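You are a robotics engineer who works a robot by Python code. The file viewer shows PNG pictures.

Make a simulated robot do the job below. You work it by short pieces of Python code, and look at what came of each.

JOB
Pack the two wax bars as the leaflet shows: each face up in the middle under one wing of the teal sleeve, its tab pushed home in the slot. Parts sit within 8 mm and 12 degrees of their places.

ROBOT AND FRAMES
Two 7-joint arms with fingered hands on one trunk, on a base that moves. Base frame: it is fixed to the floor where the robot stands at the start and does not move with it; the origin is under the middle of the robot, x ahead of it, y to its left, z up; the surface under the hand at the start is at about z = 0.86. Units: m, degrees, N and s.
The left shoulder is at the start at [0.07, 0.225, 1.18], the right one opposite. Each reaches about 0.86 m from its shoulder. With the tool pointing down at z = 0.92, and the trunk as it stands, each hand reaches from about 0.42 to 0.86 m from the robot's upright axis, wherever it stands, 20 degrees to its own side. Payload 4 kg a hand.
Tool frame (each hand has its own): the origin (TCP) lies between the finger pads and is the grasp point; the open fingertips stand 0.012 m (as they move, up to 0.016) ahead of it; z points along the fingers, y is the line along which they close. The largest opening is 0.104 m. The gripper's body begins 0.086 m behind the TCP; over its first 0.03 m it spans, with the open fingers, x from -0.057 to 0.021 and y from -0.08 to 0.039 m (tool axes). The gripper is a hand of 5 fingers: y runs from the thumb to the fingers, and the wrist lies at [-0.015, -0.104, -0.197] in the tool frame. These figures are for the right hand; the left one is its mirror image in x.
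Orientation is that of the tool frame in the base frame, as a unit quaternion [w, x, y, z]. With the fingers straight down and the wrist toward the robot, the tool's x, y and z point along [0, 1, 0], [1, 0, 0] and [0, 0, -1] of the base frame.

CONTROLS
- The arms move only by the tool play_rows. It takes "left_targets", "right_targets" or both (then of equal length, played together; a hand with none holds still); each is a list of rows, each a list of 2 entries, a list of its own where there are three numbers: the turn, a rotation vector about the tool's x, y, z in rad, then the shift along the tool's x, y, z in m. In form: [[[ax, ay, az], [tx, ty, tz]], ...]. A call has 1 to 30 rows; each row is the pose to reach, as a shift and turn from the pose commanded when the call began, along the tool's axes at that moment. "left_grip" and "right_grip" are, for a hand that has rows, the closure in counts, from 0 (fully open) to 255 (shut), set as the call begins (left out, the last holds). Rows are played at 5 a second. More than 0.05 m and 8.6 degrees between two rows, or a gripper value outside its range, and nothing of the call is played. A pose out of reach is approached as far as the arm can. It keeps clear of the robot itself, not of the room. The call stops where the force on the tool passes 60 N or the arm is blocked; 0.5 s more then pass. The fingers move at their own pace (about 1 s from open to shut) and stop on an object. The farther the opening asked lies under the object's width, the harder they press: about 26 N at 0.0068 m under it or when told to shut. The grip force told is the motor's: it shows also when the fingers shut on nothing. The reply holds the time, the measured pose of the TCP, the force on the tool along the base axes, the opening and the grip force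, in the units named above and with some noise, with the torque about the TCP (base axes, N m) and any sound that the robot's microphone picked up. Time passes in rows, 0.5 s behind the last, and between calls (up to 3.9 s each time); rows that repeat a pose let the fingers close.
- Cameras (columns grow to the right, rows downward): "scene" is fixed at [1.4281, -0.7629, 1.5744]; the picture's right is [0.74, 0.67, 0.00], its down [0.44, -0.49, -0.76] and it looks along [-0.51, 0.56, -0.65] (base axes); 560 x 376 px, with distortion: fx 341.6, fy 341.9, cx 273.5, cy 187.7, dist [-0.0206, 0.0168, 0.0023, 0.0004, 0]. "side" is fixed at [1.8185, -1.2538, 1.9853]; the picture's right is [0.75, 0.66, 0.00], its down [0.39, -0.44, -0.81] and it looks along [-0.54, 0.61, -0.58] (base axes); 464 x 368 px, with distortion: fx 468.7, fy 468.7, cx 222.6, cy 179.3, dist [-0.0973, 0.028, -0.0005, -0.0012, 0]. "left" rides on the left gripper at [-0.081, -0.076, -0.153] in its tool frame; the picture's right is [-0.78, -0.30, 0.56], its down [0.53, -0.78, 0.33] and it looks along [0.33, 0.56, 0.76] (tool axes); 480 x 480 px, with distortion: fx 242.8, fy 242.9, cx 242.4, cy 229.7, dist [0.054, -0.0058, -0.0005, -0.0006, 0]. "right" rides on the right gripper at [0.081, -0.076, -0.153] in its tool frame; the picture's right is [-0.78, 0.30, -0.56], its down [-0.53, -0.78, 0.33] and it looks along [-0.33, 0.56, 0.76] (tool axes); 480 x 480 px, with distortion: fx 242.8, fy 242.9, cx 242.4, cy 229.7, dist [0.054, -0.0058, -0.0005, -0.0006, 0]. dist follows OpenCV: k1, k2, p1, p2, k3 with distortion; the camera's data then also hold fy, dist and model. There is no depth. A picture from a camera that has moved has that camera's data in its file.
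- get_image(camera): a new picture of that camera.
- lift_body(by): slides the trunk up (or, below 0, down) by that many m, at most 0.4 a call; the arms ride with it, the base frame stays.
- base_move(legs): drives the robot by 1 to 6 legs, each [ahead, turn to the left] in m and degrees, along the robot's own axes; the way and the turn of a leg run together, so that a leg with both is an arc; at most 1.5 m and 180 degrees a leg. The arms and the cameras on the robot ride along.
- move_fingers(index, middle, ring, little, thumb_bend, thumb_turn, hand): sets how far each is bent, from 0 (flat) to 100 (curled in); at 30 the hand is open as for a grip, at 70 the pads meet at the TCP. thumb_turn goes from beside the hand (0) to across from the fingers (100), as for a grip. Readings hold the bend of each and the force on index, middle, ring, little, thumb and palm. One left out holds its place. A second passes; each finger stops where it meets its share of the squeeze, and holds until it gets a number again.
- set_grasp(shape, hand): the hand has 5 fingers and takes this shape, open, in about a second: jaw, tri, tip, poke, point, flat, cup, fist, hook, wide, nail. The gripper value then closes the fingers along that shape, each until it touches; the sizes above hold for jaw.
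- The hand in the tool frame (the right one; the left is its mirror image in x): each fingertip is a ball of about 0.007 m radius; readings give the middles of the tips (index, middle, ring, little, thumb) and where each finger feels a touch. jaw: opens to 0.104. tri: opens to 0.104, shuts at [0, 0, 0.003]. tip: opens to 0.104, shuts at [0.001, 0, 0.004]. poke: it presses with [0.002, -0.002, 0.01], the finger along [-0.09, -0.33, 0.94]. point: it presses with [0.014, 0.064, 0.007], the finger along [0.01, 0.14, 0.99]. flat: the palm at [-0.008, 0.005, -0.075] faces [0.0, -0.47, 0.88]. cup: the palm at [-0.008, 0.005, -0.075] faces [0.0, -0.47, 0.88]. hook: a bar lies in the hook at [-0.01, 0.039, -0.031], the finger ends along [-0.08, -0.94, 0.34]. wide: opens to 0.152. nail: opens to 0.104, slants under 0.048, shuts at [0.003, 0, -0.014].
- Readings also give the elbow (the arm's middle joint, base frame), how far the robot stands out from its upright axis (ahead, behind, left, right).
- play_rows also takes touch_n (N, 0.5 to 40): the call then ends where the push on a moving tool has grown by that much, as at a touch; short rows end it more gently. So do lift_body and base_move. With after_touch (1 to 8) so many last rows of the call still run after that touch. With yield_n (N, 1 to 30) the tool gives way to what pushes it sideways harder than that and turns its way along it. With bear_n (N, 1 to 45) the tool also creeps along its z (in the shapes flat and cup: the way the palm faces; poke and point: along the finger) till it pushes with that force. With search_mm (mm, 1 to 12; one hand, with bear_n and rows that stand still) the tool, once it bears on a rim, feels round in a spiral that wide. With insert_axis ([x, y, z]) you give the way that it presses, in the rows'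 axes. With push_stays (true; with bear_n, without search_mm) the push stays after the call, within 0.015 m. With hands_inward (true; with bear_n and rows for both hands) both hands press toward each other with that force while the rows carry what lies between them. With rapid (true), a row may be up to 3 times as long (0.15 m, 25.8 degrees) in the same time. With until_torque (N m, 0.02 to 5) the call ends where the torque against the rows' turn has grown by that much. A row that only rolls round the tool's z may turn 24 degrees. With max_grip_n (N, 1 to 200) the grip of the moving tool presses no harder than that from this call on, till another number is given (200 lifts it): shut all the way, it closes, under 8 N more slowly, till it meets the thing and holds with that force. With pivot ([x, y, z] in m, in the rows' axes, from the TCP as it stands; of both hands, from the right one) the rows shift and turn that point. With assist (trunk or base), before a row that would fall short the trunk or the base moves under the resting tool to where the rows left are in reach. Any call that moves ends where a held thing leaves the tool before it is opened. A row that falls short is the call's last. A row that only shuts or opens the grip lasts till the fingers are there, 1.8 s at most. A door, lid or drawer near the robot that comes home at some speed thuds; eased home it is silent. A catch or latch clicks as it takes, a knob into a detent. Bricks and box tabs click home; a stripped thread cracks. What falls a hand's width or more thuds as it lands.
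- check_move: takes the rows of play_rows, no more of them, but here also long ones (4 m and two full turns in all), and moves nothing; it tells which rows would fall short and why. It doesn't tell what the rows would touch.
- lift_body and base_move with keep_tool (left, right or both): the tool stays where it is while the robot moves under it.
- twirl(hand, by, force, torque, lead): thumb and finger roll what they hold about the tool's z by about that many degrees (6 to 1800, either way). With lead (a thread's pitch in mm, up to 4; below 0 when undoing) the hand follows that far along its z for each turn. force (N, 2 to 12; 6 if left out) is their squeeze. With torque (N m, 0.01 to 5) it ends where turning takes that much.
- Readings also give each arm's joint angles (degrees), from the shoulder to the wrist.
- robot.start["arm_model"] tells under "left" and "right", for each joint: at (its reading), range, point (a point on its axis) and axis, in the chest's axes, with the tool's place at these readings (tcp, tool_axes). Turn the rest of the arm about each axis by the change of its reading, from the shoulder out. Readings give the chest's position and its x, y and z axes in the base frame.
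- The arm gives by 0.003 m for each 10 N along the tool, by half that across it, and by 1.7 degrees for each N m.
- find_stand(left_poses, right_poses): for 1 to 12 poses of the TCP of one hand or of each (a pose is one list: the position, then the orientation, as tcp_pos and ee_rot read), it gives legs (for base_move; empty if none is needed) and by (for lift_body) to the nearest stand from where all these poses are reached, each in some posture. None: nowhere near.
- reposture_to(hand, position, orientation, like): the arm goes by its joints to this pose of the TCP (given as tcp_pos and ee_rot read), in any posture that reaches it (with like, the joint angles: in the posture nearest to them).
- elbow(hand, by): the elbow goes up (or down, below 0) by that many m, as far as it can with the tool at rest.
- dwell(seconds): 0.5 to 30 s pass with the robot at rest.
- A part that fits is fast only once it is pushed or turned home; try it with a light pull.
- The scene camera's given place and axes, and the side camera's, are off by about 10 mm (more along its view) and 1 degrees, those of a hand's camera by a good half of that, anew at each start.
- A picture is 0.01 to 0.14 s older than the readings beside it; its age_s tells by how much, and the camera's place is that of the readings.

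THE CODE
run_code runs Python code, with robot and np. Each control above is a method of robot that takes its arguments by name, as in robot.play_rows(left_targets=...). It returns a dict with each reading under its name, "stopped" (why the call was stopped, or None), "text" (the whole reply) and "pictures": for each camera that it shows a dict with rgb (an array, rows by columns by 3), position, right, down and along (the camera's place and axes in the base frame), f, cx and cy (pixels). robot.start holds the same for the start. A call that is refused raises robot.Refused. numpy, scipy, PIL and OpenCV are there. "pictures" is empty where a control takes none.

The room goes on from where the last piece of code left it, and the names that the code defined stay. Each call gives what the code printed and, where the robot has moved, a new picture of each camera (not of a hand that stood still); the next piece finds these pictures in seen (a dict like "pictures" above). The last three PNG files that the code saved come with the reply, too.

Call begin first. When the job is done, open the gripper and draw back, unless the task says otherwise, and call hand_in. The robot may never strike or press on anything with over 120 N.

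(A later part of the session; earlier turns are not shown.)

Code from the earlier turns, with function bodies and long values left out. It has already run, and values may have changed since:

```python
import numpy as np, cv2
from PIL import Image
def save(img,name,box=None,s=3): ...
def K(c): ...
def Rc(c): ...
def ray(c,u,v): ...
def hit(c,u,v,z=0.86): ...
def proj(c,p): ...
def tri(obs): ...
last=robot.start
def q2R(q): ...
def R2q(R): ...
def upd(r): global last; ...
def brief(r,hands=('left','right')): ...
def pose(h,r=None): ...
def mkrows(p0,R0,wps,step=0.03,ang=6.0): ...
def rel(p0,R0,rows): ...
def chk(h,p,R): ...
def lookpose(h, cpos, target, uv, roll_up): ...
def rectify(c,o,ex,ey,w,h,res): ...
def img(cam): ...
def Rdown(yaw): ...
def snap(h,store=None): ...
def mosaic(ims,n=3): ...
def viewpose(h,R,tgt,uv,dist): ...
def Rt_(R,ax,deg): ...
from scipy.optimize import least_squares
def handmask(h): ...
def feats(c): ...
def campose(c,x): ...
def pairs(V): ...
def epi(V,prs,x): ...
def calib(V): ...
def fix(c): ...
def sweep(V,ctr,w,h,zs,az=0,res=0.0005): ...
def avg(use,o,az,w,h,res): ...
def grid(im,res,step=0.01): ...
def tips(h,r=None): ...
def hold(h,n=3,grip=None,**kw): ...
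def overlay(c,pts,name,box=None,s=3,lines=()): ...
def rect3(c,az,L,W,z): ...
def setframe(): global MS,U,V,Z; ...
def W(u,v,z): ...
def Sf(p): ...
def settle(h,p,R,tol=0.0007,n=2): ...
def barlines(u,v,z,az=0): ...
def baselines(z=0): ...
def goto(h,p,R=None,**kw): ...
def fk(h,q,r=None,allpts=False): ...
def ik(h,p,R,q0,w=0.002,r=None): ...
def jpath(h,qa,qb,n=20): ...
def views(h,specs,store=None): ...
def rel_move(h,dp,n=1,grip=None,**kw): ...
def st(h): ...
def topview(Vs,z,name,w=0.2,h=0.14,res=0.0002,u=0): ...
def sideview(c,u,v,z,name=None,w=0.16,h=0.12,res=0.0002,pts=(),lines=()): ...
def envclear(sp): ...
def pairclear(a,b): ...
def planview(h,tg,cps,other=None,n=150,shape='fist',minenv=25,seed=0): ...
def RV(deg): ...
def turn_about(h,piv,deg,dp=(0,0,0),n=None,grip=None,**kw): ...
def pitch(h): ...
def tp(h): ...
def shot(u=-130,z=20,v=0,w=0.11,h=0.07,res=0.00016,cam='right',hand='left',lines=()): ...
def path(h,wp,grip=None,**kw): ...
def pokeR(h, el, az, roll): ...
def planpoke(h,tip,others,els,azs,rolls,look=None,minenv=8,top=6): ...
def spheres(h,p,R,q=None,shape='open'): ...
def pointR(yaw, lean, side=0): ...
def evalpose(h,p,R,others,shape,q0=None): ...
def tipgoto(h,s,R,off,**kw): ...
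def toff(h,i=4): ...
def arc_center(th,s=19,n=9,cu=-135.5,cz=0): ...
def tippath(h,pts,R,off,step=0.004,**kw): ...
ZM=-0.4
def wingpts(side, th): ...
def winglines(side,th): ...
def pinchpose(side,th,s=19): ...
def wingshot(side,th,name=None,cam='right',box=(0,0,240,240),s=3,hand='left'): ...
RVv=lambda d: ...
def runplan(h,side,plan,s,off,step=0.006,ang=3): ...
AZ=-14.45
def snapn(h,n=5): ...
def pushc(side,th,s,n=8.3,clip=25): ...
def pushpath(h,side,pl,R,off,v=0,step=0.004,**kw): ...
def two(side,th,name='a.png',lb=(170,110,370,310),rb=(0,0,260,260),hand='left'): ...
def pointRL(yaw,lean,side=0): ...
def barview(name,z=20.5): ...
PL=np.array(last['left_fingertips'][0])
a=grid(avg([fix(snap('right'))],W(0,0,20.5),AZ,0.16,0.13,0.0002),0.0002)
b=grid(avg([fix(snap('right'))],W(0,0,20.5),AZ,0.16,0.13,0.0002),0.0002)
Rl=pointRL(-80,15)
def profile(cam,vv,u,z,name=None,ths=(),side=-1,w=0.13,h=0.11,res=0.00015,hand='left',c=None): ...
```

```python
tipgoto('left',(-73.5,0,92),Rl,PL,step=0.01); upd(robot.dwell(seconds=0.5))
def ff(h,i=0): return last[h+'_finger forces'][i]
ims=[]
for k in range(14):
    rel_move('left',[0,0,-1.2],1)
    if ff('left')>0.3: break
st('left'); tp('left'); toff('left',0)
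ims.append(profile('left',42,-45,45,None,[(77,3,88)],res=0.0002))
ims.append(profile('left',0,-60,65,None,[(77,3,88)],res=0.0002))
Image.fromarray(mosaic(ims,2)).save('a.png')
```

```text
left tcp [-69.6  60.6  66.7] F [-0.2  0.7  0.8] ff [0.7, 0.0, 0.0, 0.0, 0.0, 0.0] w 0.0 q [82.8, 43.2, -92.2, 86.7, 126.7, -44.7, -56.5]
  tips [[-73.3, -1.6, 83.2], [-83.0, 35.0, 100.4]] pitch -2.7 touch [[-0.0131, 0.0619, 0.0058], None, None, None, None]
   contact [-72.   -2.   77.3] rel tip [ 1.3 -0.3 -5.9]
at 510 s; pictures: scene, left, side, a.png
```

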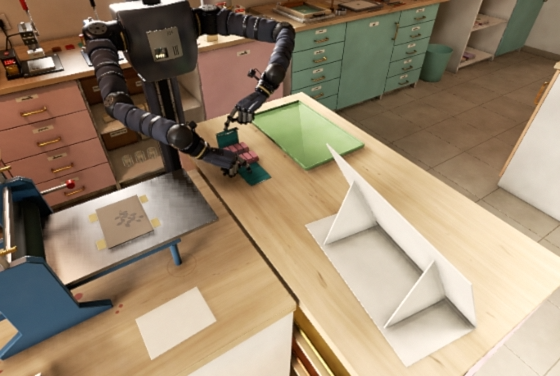

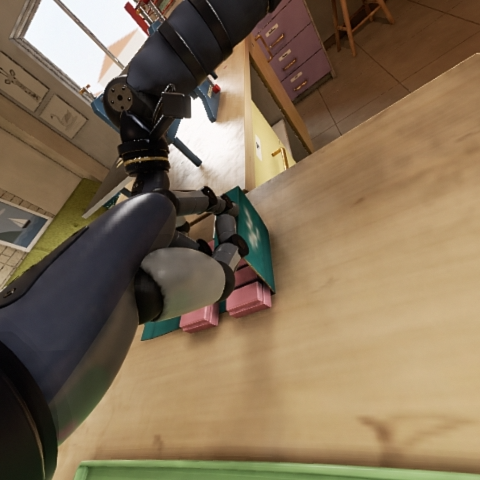

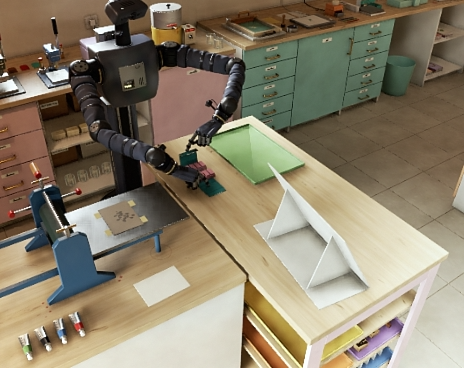

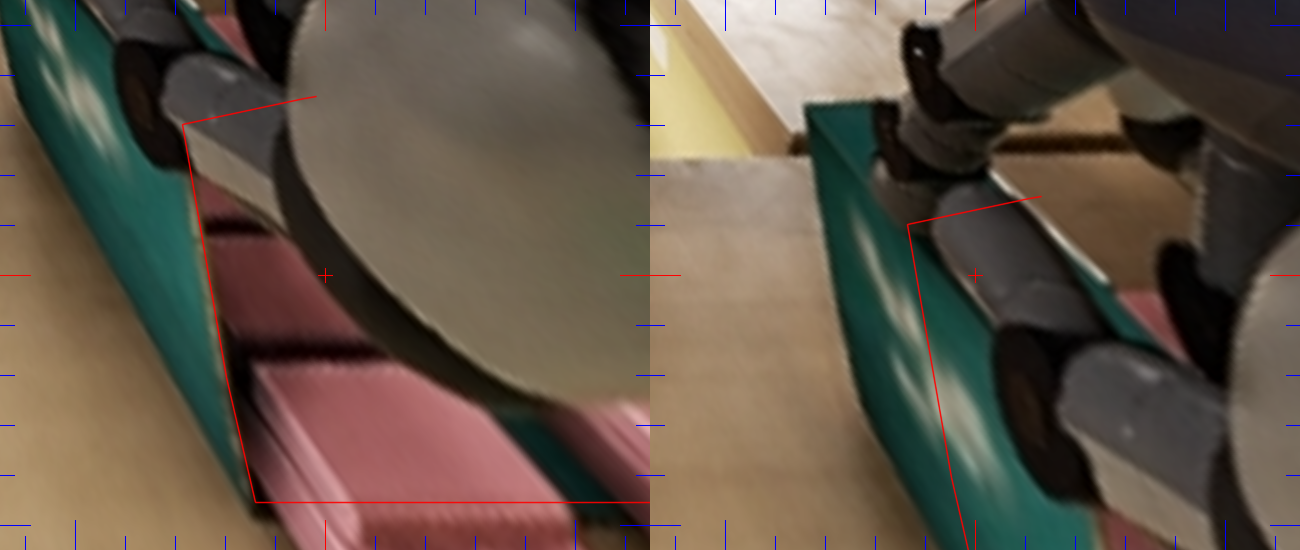

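```python
def ridgepath(h,side,cur,ths,extra=(0,0),step=2.5,**kw):
    r0=wingpts(side,cur)[2]; pts=[]; a=np.array(cur,float); N=len(ths)
    for k,th in enumerate(ths):
        b=np.array(th,float); n=max(1,int(np.ceil(np.linalg.norm(wingpts(side,b)[2]-wingpts(side,a)[2])/step)))
        for i in range(1,n+1): pts.append(wingpts(side,a+(b-a)*i/n)[2]-r0)
        a=b
    pts=np.array(pts)+np.outer(np.linspace(0,1,len(pts)+1)[1:],extra)
    assert len(pts)<=30
    return path(h,[(p[0],0,p[1]) for p in pts],**kw)
cur=(77,3,88); ims=[]
for ths in ([(73,14,88),(73,24,88),(76,33,88)],[(78,42,88),(78,52,88)]):
    ridgepath('left',-1,cur,ths,step=2); cur=ths[-1]; st('left'); tp('left'); toff('left',0); print(wingpts(-1,cur)[2])
    ims.append(profile('left',42,-45,45,None,[cur],res=0.0002)); ims.append(profile('right',-42,-35,40,None,[cur],res=0.0002))
Image.fromarray(mosaic(ims,2)).save('a.png')
```

```text
left tcp [-42.8  59.4  65.9] F [0.3 0.2 3.1] ff [2.7, 0.0, 0.1, 0.1, 0.0, 0.0] w 0.096 q [82.9, 39.5, -91.7, 79.2, 129.7, -47.5, -60.4]
  tips [[-46.6, -1.4, 82.2], [-56.3, 33.9, 99.7]] pitch -2.7 touch [[-0.0146, 0.0608, 0.0048], None, None, None, None]
   contact [-47.   -2.1  77.4] rel tip [-0.4 -0.7 -4.8]
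[-48.5157  73.0417]
left tcp [-26.1  61.2  58.3] F [ 1.  -0.3  2.9] ff [3.8, 0.0, 0.1, 0.0, 0.0, 0.0] w 0.096 q [81.3, 36.9, -90.2, 73.7, 130.5, -49.3, -63.2]
  tips [[-28.1, -1.3, 75.3], [-39.6, 35.7, 92.1]] pitch -2.9 touch [[-0.0144, 0.0613, 0.0041], None, None, None, None]
   contact [-29.8  -0.6  70.8] rel tip [-1.7  0.7 -4.4]
[-31.3683  64.0365]
at 516 s; pictures: scene, right, left, side, a.png
```

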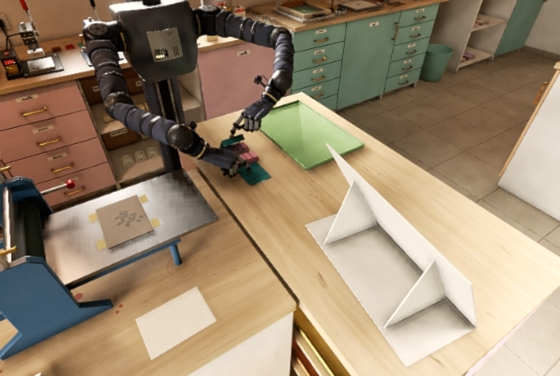

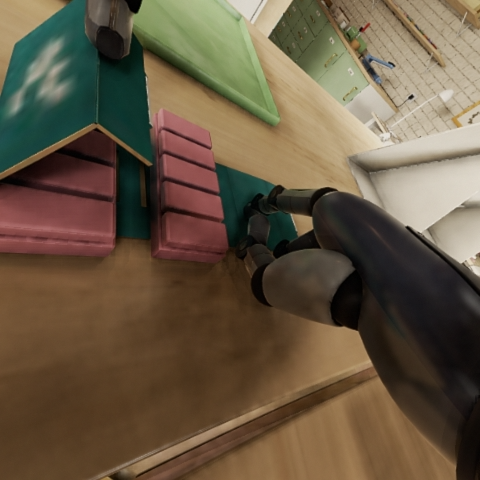

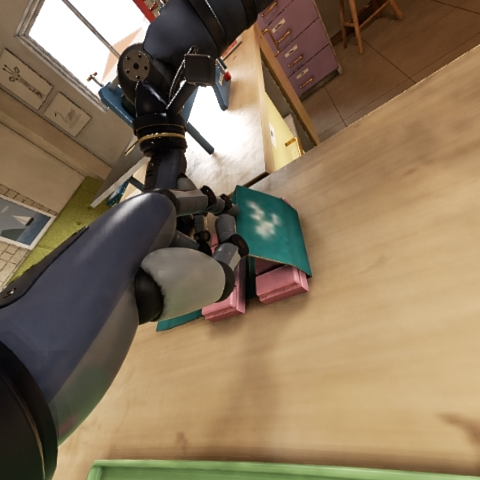

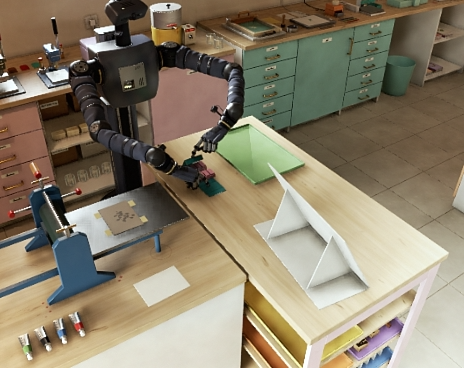

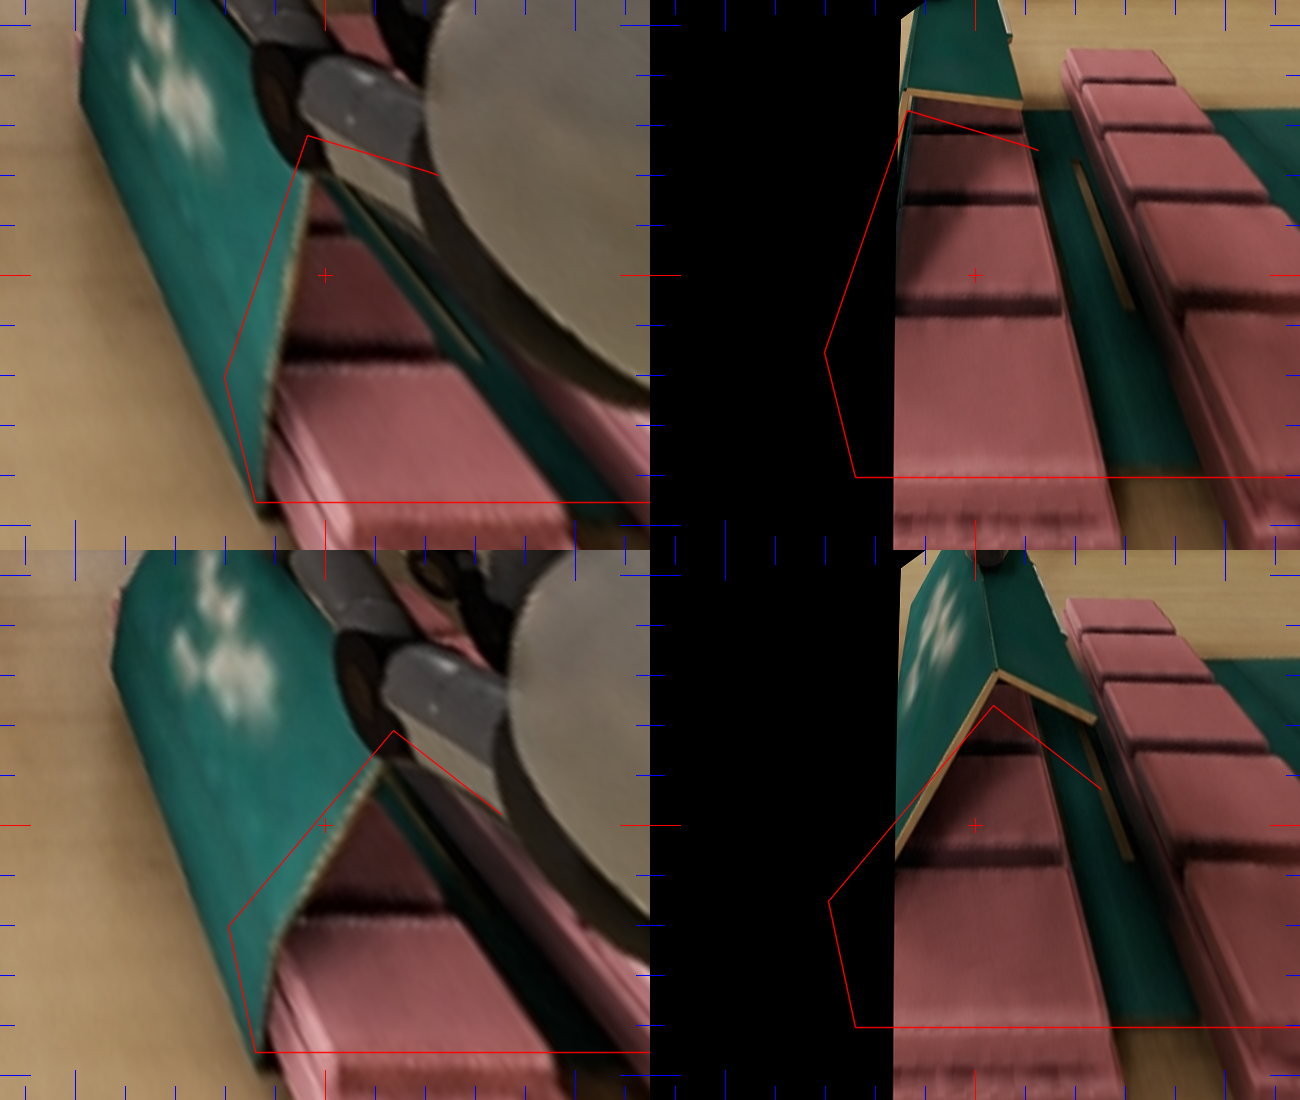

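```python
def solve2(side,ridge):
    s=least_squares(lambda t:wingpts(side,(t[0],t[1],88))[2]-np.array(ridge),[70,60]); return (s.x[0],s.x[1],88)
ims=[]; rg_=np.array([-31.,70.])
for d in ([0,0,-7],[-0.5,0,-7],[-3,0,-4]):
    rel_move('left',d,4); rg_+=[d[0],d[2]]; cur=solve2(-1,rg_); st('left'); tp('left'); toff('left',0); print(rg_,np.round(cur))
    ims.append(profile('left',42,-45,40,None,[cur],res=0.00025,h=0.1)); ims.append(profile('right',-42,-35,40,None,[cur],res=0.00025,h=0.1))
Image.fromarray(mosaic(ims[::2]+ims[1::2],3)).save('a.png')
```

```text
left tcp [-26.1  61.3  50.1] F [ 0.1 -0.3  2.2] ff [1.9, 0.0, 0.0, 0.0, 0.0, 0.0] w 0.0 q [80.5, 36.7, -90.3, 73.4, 130.1, -49.0, -63.6]
  tips [[-30.0, -0.7, 65.6], [-39.6, 35.6, 83.7]] pitch -2.9 touch [[-0.0157, 0.0597, 0.0045], None, None, None, None]
   contact [-31.4   0.7  61.3] rel tip [-1.4  1.3 -4.3]
[-31.  63.] [76. 55. 88.]
left tcp [-26.8  60.8  42.2] F [1.1 0.3 1.5] ff [1.7, 0.0, 0.0, 0.0, 0.0, 0.0] w 0.0959 q [79.7, 36.5, -90.1, 73.1, 129.8, -48.7, -64.2]
  tips [[-28.9, -0.9, 57.6], [-40.3, 35.1, 75.8]] pitch -2.9 touch [[-0.0156, 0.0608, 0.0048], None, None, None, None]
   contact [-31.8  -0.9  53.4] rel tip [-2.9 -0.1 -4.2]
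[-31.5  56. ] [64. 76. 88.]
left tcp [-31.   60.2  37.3] F [ 0.   0.  -0.2] ff [0.3, 0.0, 0.0, 0.0, 0.0, 0.0] w 0.0959 q [79.5, 36.8, -91.3, 73.6, 130.6, -47.7, -65.1]
  tips [[-34.6, -0.4, 53.5], [-44.3, 34.6, 71.0]] pitch -2.7 touch None
[-34.5  52. ] [53. 89. 88.]
at 520 s; pictures: scene, right, left, side, a.png
```

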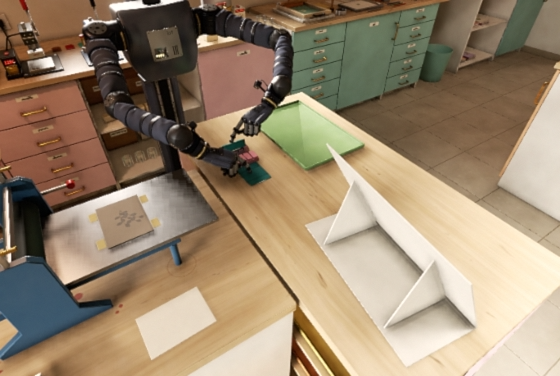

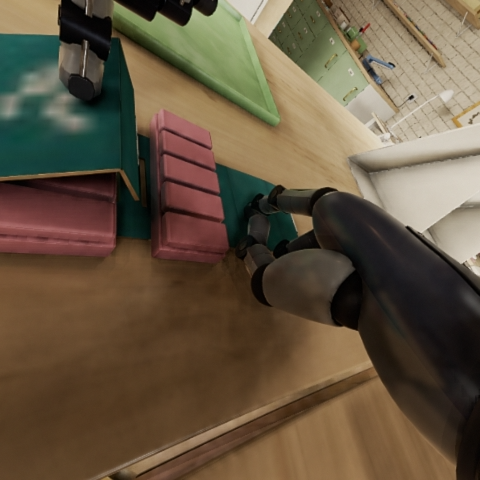

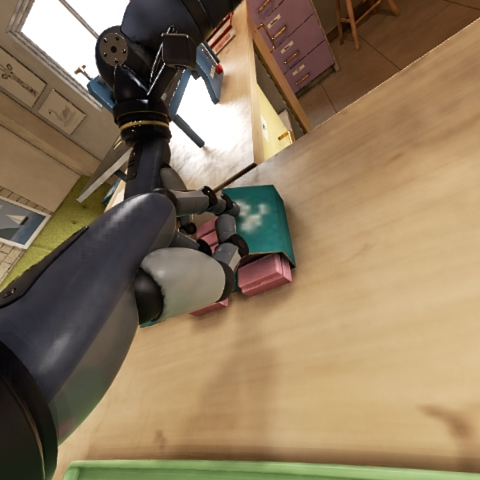

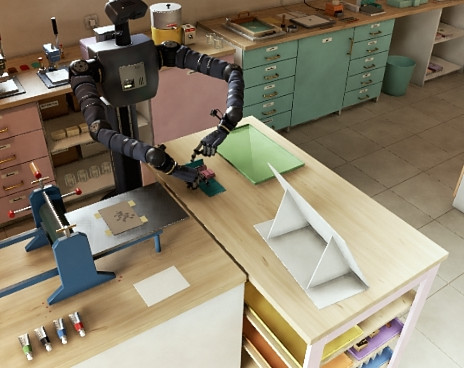

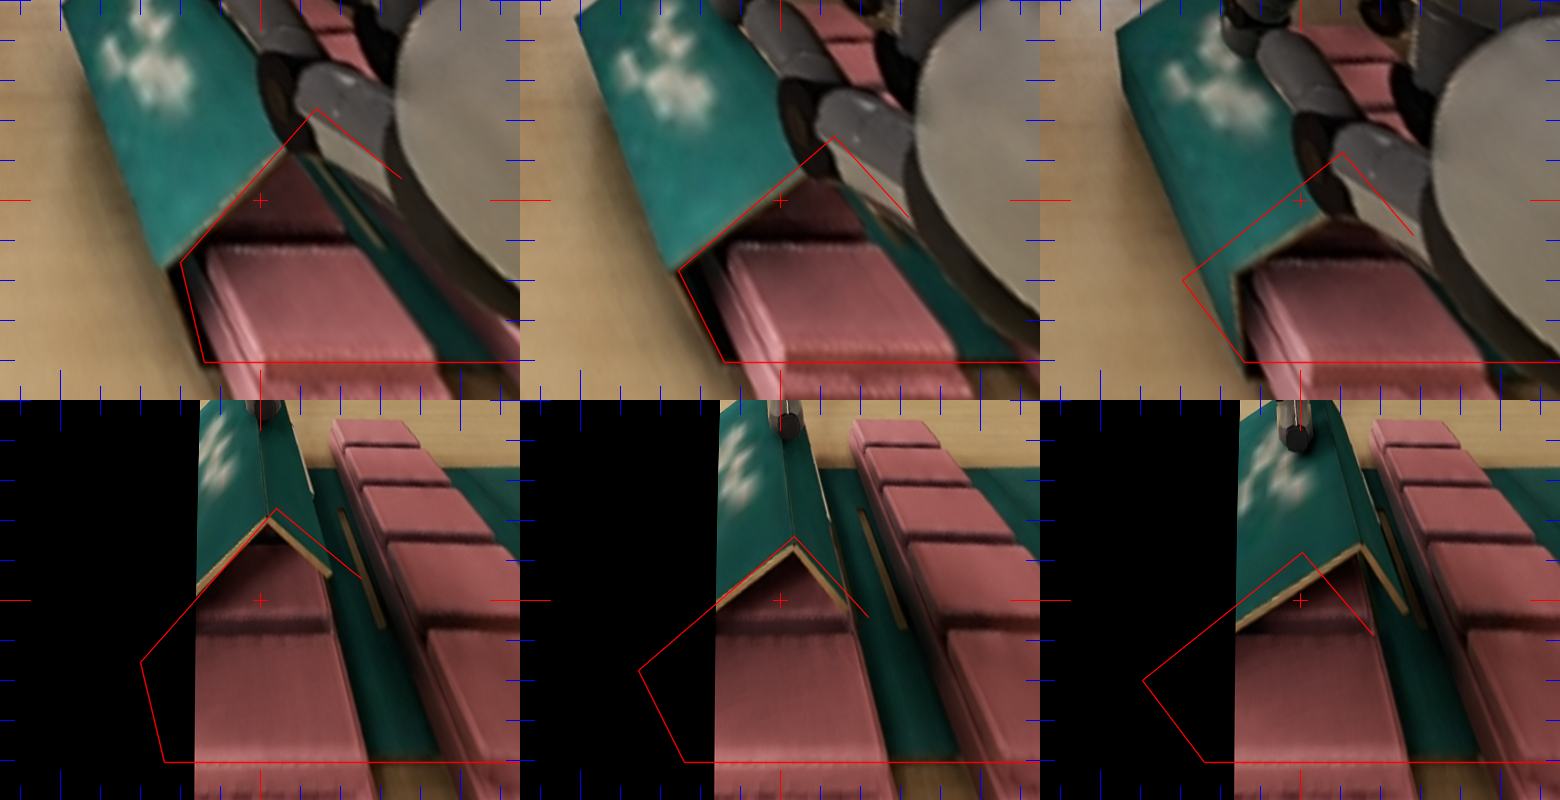

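```python
path('left',[(-2,0,4),(-5,0,9),(-8,0,14),(-10,0,20),(-10,5,30),(-5,15,42)])
Rl2=pointRL(-88,12)
tipgoto('left',(10,45,85),Rl2,PL,step=0.012); upd(robot.dwell(seconds=0.5)); st('left'); st('right')
a=profile('left',42,-35,40,None,[(77,53,88)],res=0.00017,h=0.1); b=profile('right',-42,-35,40,None,[(77,53,88)],res=0.00017,h=0.1)
Image.fromarray(np.hstack([a,b])).save('a.png')
```

```text
left tcp [ 23.3 105.1  71.8] F [-0.8 -0.1  0.3] ff [0.1, 0.1, 0.1, 0.0, 0.0, 0.0] w 0.0 q [82.7, 26.4, -86.7, 45.3, 133.7, -71.3, -79.3]
right tcp [ 78.5 -67.1  -4.7] F [0.3 0.1 9. ] ff [8.6, 0.0, 0.0, 0.0, 0.1, 0.0] w 0.0961 q [64.3, 10.2, -48.9, 41.6, 80.6, -58.3, -49.4]
at 523 s; pictures: scene, left, side, a.png
```

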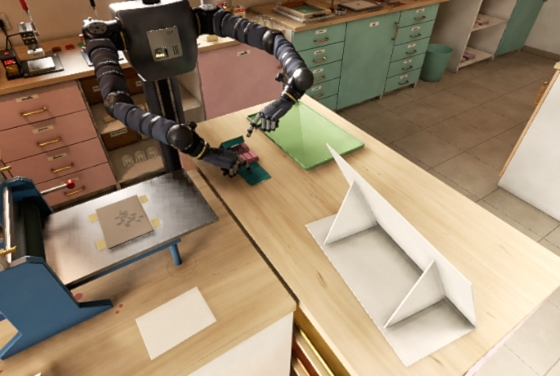

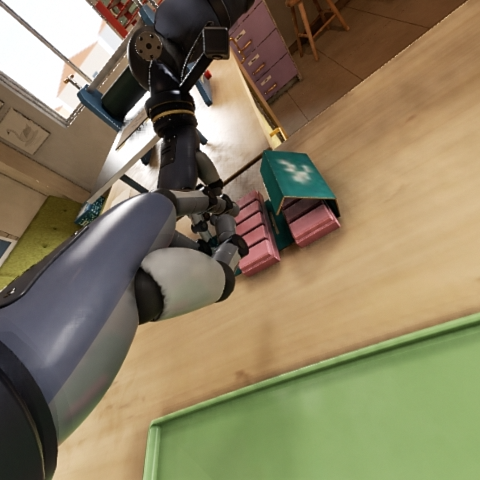

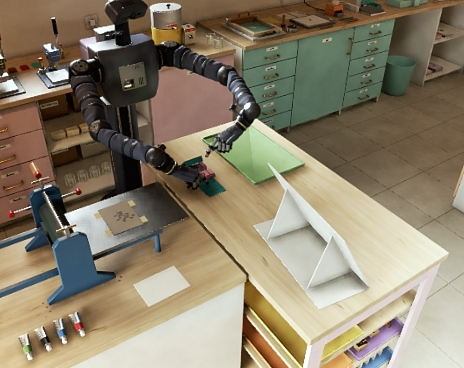

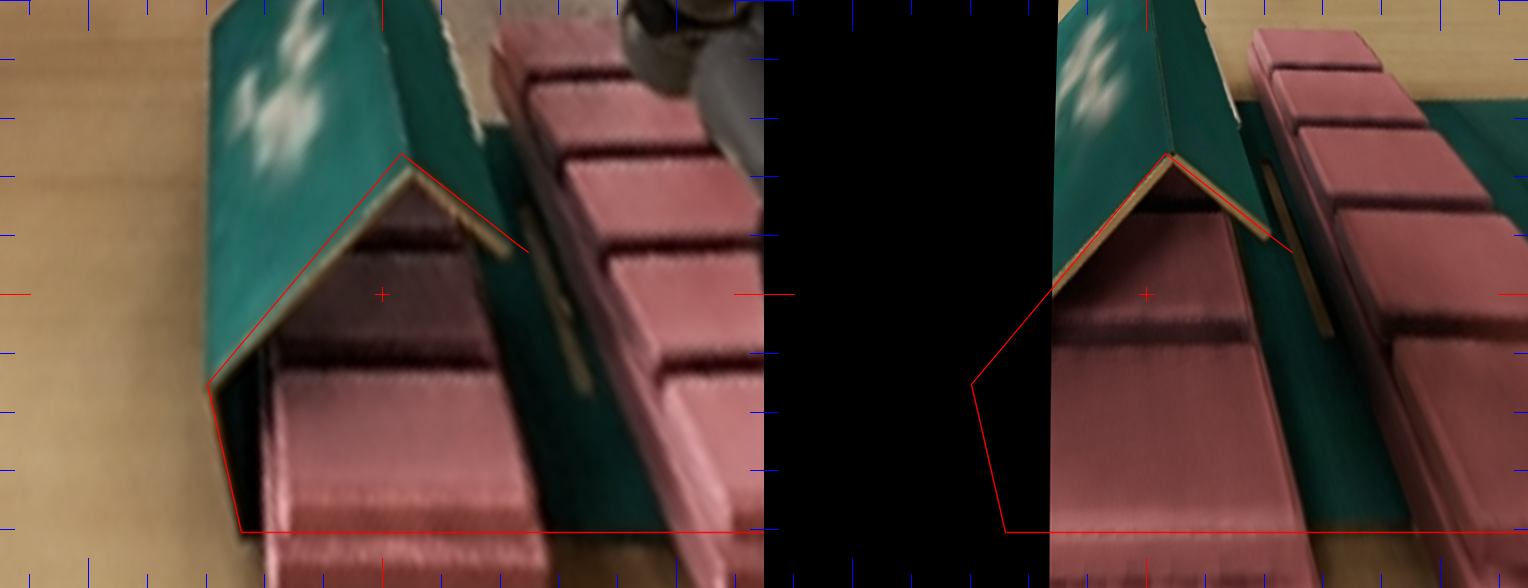

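```python
cl=snap('left'); cr=snap('right')
Image.fromarray(cl['rgb']).resize((960,960),Image.LANCZOS).save('l.png')
Image.fromarray(cr['rgb']).resize((960,960),Image.LANCZOS).save('r.png')
sc=robot.get_image(camera='scene')['pictures']['scene']
Image.fromarray(sc['rgb']).resize((1120,752),Image.LANCZOS).save('s.png')
print(Sf(fix(cl)['position']),Sf(fix(cr)['position']))
```

```text
[-63.8414 206.1264 204.7137] [ -39.9239 -111.6324  131.4215]
at 523 s; pictures: l.png, r.png, s.png
```

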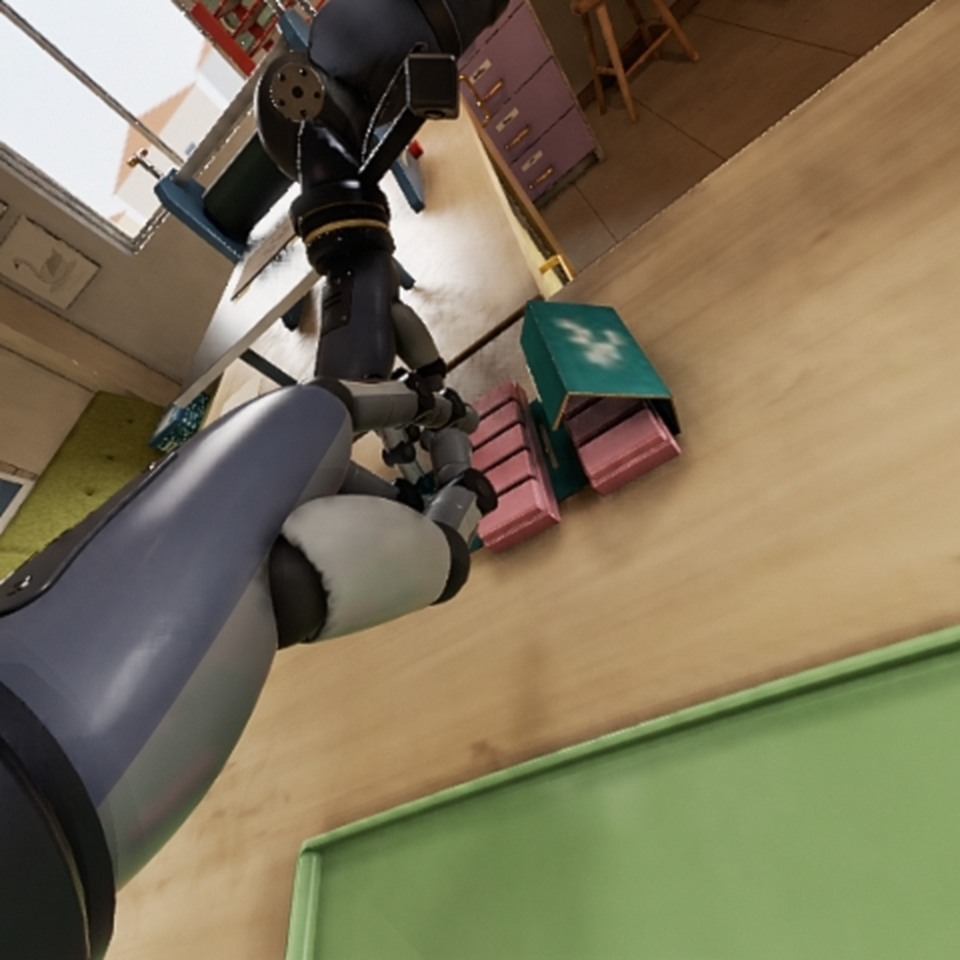

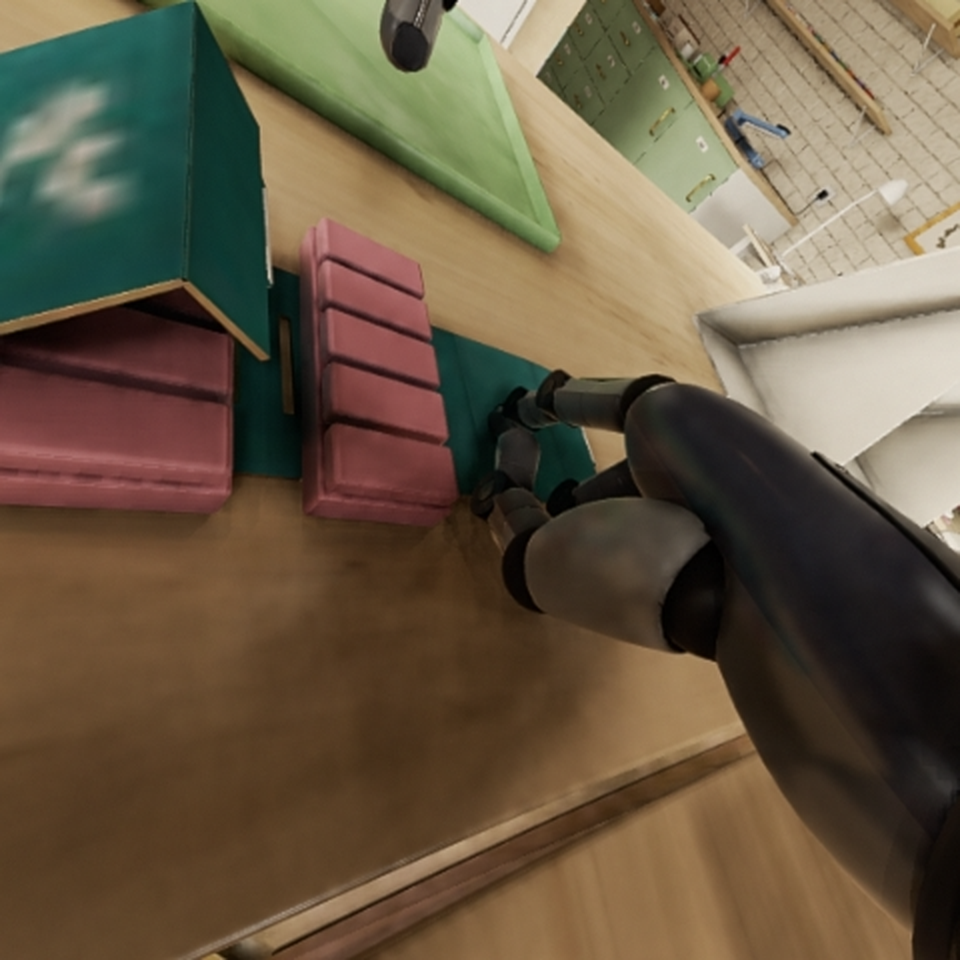

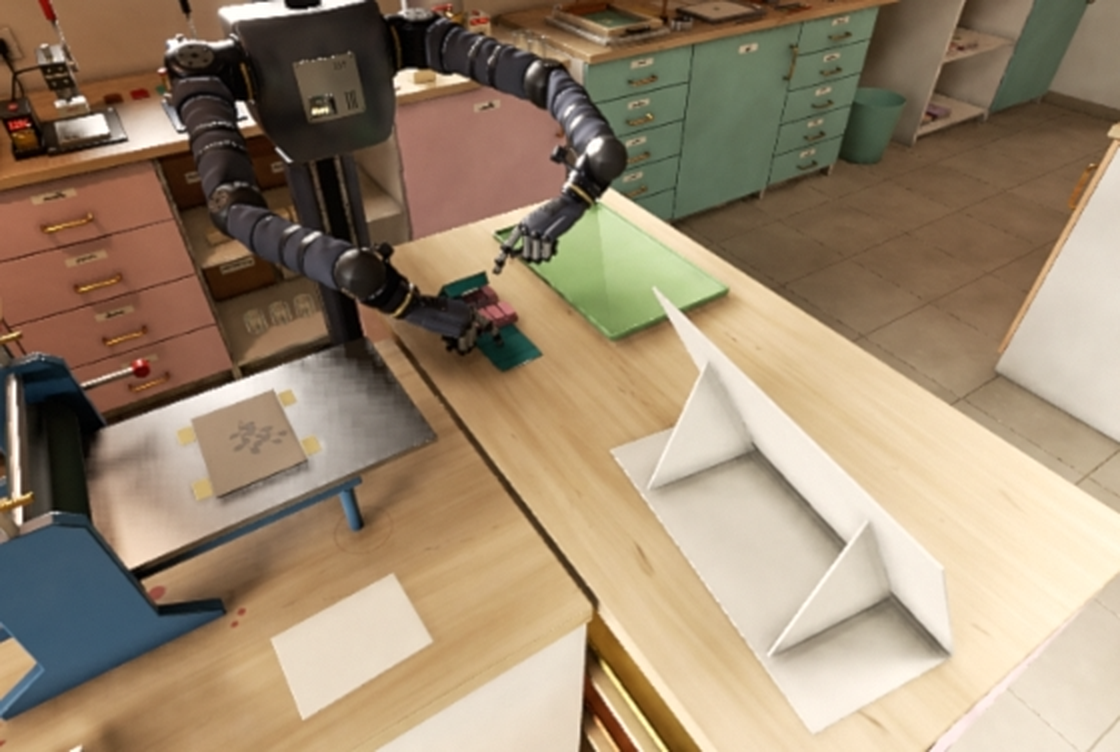

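```python
from scipy.optimize import fsolve
K=0.05; TY=0.031
def simpush(side,rest,ut,fdir=0):
    # horizontal force at tab tip so that tip u = ut ; wall crease may yield
    rest=np.array(rest,float)
    def tq(th,F):
        q=wingpts(side,th)/1000; out=[]
        Fv=np.array([F*np.cos(np.radians(fdir)),-F*np.sin(np.radians(fdir))*0])
        for i in range(3):
            r=q[4]-q[i]; out.append(side*(r[0]*Fv[1]-r[1]*Fv[0]))
        return np.array(out)
    def res(x):
        th=x[:3]; F=x[3]; t=tq(th,F)
        el=np.clip(K*np.radians(th-rest),-TY,TY)+1e-4*np.radians(th-rest)
        return np.r_[(t-el)*100,(wingpts(side,th)[4][0]-ut)/10]
    return res
x=np.array([77,53,88,0.])
arc=[]
for ut in range(-12,-112,-6):
    x=fsolve(simpush(-1,(77,53,88),ut),x); arc.append((ut,wingpts(-1,x[:3])[4][1])); print(ut,x.round(2),wingpts(-1,x[:3])[[2,4]].round(1).tolist())
st('left'); st('right')
oth=[spheres('right',*pose('right'),last['right_joint angles'],'point')]
Rl3=pointRL(-95,12)
for s in [(3,0,60),(0,0,42),(-40,0,62),(-70,0,62),(-92,0,54)]:
    print(s,[np.round(a) for a in evalpose('left',W(*s)-Rl3@PL,Rl3,oth,'point')])
print(Sf(tips('left')).round())
```

```text
-12 [75.44 52.23 88.51 -0.03] [[-34.1, 65.1], [-12.0, 48.9]]
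-18 [70.64 49.44 89.57 -0.1 ] [[-41.8, 68.2], [-18.0, 54.7]]
-24 [66.42 46.56 89.87 -0.15] [[-49.2, 70.4], [-24.0, 59.7]]
-30 [62.66 43.74 89.69 -0.19] [[-56.3, 71.6], [-30.0, 64.1]]
-36 [59.24 41.   89.17 -0.23] [[-63.0, 72.2], [-36.0, 67.7]]
-42 [56.08 38.36 88.4  -0.26] [[-69.4, 72.1], [-42.0, 70.7]]
-48 [53.15 35.81 87.44 -0.28] [[-75.3, 71.5], [-48.0, 73.2]]
-54 [50.38 33.36 86.33 -0.31] [[-81.0, 70.4], [-54.0, 75.1]]
-60 [47.75 30.98 85.1  -0.33] [[-86.3, 68.9], [-60.0, 76.6]]
-66 [45.22 28.66 83.75 -0.36] [[-91.3, 67.1], [-66.0, 77.6]]
-72 [42.79 26.4  82.3  -0.38] [[-96.1, 65.0], [-72.0, 78.1]]
-78 [39.79 24.94 81.   -0.4 ] [[-100.6, 62.4], [-78.0, 77.9]]
-84 [36.01 24.42 79.96 -0.4 ] [[-105.1, 59.3], [-84.0, 76.8]]
-90 [32.2  23.89 78.89 -0.41] [[-109.4, 55.9], [-90.0, 75.2]]
-96 [28.35 23.34 77.79 -0.42] [[-113.4, 52.1], [-96.0, 73.2]]
-102 [24.44 22.76 76.61 -0.44] [[-117.2, 47.9], [-102.0, 70.6]]
-108 [20.47 22.14 75.32 -0.46] [[-120.8, 43.3], [-108.0, 67.5]]
left tcp [ 23.3 105.1  71.8] F [-0.8 -0.1  0.3] ff [0.1, 0.1, 0.1, 0.0, 0.0, 0.0] w 0.0 q [82.7, 26.4, -86.7, 45.3, 133.7, -71.3, -79.3]
right tcp [ 78.5 -67.1  -4.7] F [0.3 0.1 9. ] ff [8.6, 0.0, 0.0, 0.0, 0.1, 0.0] w 0.0961 q [64.3, 10.2, -48.9, 41.6, 80.6, -58.3, -49.4]
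(3, 0, 60) [array([ 81.,  16., -87.,  34., 134., -76., -87.]), np.float64(0.0), np.float64(0.0), np.int64(43), np.int64(55), np.int64(30)]
(0, 0, 42) [array([ 79.,  16., -87.,  34., 134., -75., -88.]), np.float64(0.0), np.float64(0.0), np.int64(25), np.int64(51), np.int64(30)]
(-40, 0, 62) [array([ 81.,  28., -88.,  57., 132., -67., -78.]), np.float64(0.0), np.float64(0.0), np.int64(45), np.int64(78), np.int64(32)]
(-70, 0, 62) [array([ 81.,  33., -89.,  69., 131., -63., -74.]), np.float64(0.0), np.float64(0.0), np.int64(45), np.int64(99), np.int64(33)]
(-92, 0, 54) [array([ 80.,  36., -90.,  75., 130., -59., -72.]), np.float64(0.0), np.float64(0.0), np.int64(37), np.int64(111), np.int64(34)]
[[ 12.  43.  85.]
 [ 32. 124. 126.]
 [ 48. 128. 131.]
 [ 59. 130. 136.]
 [  7.  80. 104.]]
at 523 s; pictures: none, as the robot has not moved
```

```python
def flapball(side,th,d,n=8.2):
    q=wingpts(side,th); t=(q[3]-q[2])/25; a=np.radians(sum(th))
    nrm=np.array([side*np.sin(a),-np.cos(a)])
    return q[2]+t*d+n*nrm
def flapeq(side,rest,th1,d):
    # frictionless push on flap at distance d, wall angle prescribed
    rest=np.array(rest,float)
    def res(x):
        t2,t3,F=x
        T3=F*d/1000; T2=T3+F*0.0513*np.cos(np.radians(t3)); T1=T2+F*0.0257*np.cos(np.radians(t2+t3))
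        el=np.clip(K*np.radians(np.array([th1,t2,t3])-rest),-TY,TY)
        return (np.array([T1,T2,T3])-el)*100
    return fsolve(res,[rest[1],rest[2]+5,0.5])
planA=[]
for t1 in [77,72,67,62,57,52,47,42,37,32,27,22,20]:
    x=flapeq(-1,(77,53,88),t1,11); th=(t1,x[0],x[1]); planA.append((th,flapball(-1,th,11))); print(np.round(th,1),round(x[2],2),planA[-1][1].round(1))
Rl3=pointRL(-92,10)
r=tipgoto('left',(-10,0,80),Rl3,PL,step=0.012)
r=tipgoto('left',(-14,0,67),Rl3,PL,step=0.005); st('left'); print(Sf(tips('left')[0]).round(1))
pts=[(p[0],0,p[1]) for th,p in planA[:7]]
r=tippath('left',pts,Rl3,PL,step=0.004); st('left'); toff('left',0); print(Sf(tips('left')[0]).round(1))
a=profile('left',42,-60,45,None,[planA[6][0]],w=0.14,h=0.11,res=0.0002); b=profile('right',-42,-60,45,None,[planA[6][0]],w=0.14,h=0.11,res=0.0002)
Image.fromarray(np.hstack([a,b])).save('a.png')
```

```text
[77. 53. 88.] 0.0 [-18.1  63.6]
[72.  56.5 92.2] 0.34 [-21.3  63.2]
[67.  57.1 94.9] 0.54 [-26.5  65.2]
[62.  56.9 97. ] 0.71 [-32.6  67.4]
[57.  56.  98.9] 0.86 [-39.2  69.5]
[ 52.   54.8 100.6] 1.0 [-46.5  71.2]
[ 47.   53.2 102.2] 1.13 [-54.2  72.3]
[ 42.   51.3 103.7] 1.25 [-62.2  72.6]
[ 37.   51.1 103.9] 1.26 [-68.8  72.1]
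[ 32.   51.1 103.9] 1.26 [-75.   70.9]
[ 27.   51.1 103.9] 1.26 [-81.2  69.3]
[ 22.   51.1 103.9] 1.26 [-87.2  67.1]
[ 20.   51.1 103.9] 1.26 [-89.5  66.1]
left tcp [ 3.8 60.  57.4] F [-0.6  1.3  0.4] ff [0.0, 0.0, 0.1, 0.1, 0.0, 0.1] w 0.0 q [82.3, 23.9, -88.8, 50.6, 131.7, -67.9, -76.8]
[-11.6  -1.5  68.6]
left tcp [-37.6  58.7  62.3] F [ 0.6  0.6 -0.1] ff [0.6, 0.0, 0.1, 0.0, 0.0, 0.1] w 0.096 q [84.3, 32.0, -91.7, 67.8, 130.9, -61.5, -70.3]
   contact [-56.2  -2.6  67.5] rel tip [-2.7 -0.9 -5.2]
[-53.5  -1.7  72.7]
at 529 s; pictures: scene, left, side, a.png
```

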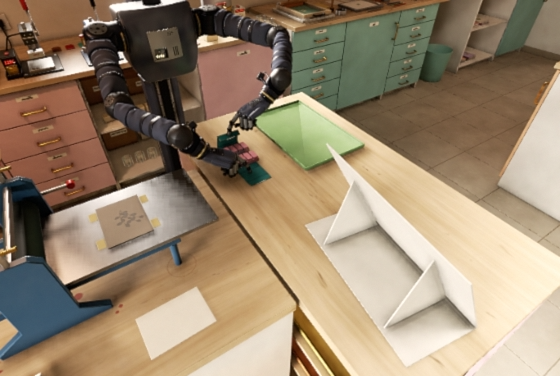

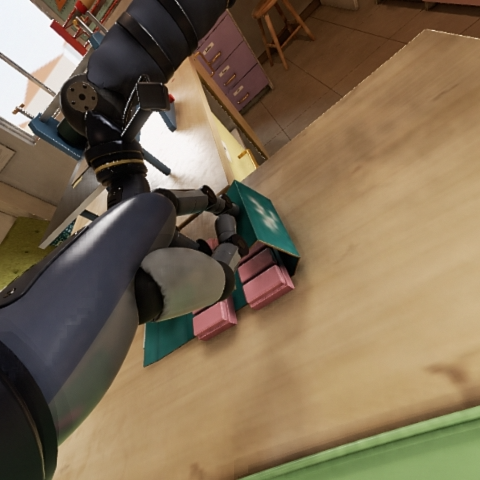

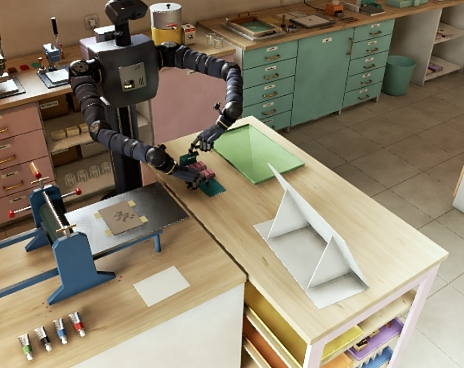

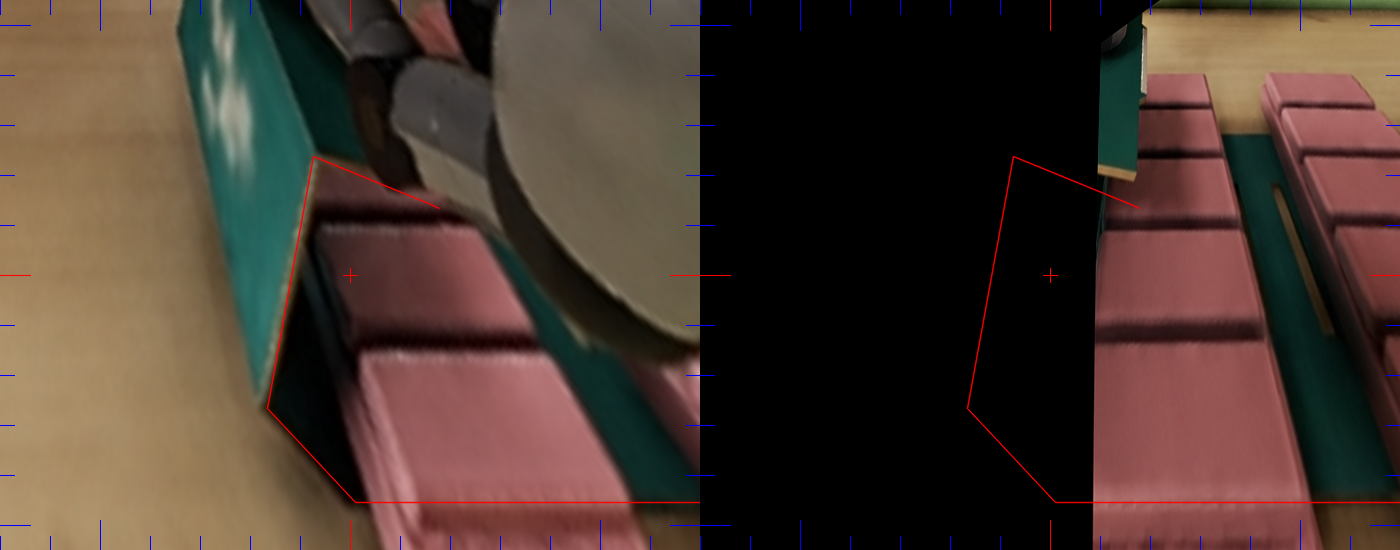

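```python
pts=[(p[0],0,p[1]) for th,p in planA[7:12]]
r=tippath('left',pts,Rl3,PL,step=0.004); st('left'); toff('left',0); print(Sf(tips('left')[0]).round(1))
a=profile('left',42,-80,45,None,[planA[11][0]],w=0.14,h=0.11,res=0.0002)
Image.fromarray(a).save('a.png')
```

```text
left tcp [-70.8  60.4  56.4] F [ 0.  -0.4  0.7] ff [0.4, 0.0, 0.1, 0.0, 0.0, 0.0] w 0.0 q [83.5, 37.4, -92.0, 78.6, 128.4, -56.9, -65.9]
   contact [-85.6   0.   61.2] rel tip [ 1.6  1.7 -6.3]
[-87.2  -1.6  67.5]
at 531 s; pictures: scene, left, side, a.png
```

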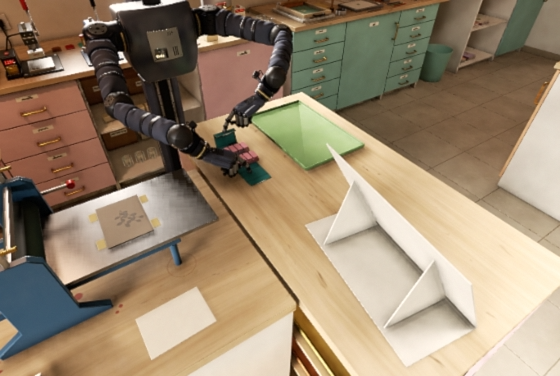

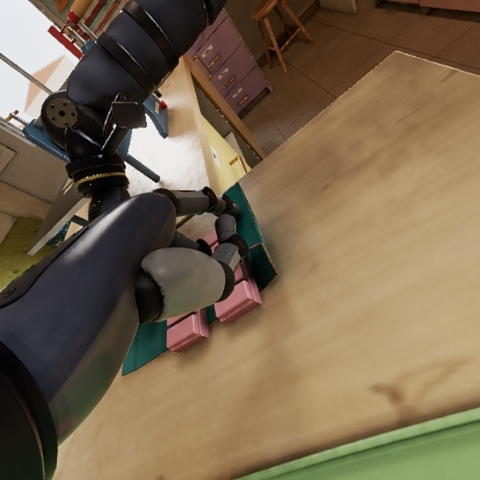

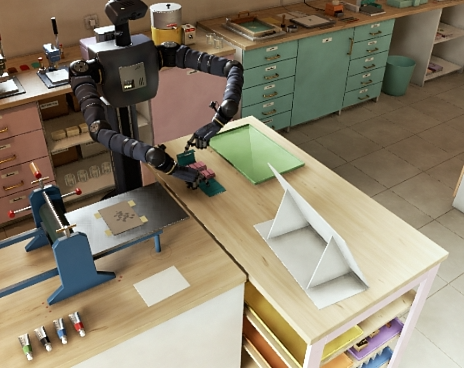

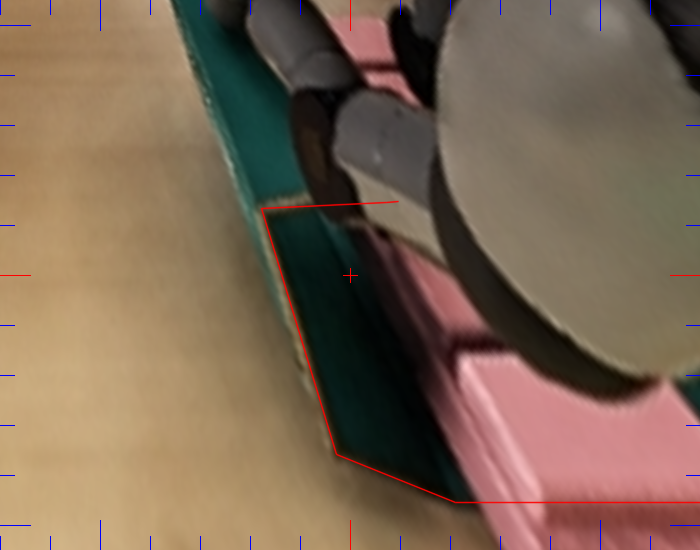

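```python
back=[]
for t1 in [27,32,37,42,47,52,57,62]:
    x=flapeq(-1,(62,53,88),t1,11); p=flapball(-1,(t1,x[0],x[1]),11); back.append((p[0],0,p[1]))
print(np.round(back,1))
r=tippath('left',back+[(-25,0,80),(0,10,88),(10,30,88)],Rl3,PL,step=0.006); st('left')
a=profile('left',42,-50,45,None,[(57,53,88)],w=0.14,h=0.11,res=0.0002); b=profile('right',-42,-50,45,None,[(57,53,88)],w=0.14,h=0.11,res=0.0002)
Image.fromarray(np.hstack([a,b])).save('a.png')
```

```text
[[-81.    0.   69.3]
 [-73.1   0.   71.1]
 [-65.4   0.   72. ]
 [-58.    0.   72.2]
 [-51.    0.   71.9]
 [-44.6   0.   71.3]
 [-39.1   0.   70.8]
 [-36.1   0.   72. ]]
left tcp [25.8 89.6 78.8] F [ 0.  -0.1 -0.2] ff [0.0, 0.0, 0.0, 0.0, 0.1, 0.1] w 0.096 q [84.3, 21.3, -86.8, 39.5, 132.3, -75.9, -81.5]
at 537 s; pictures: scene, right, left, side, a.png
```

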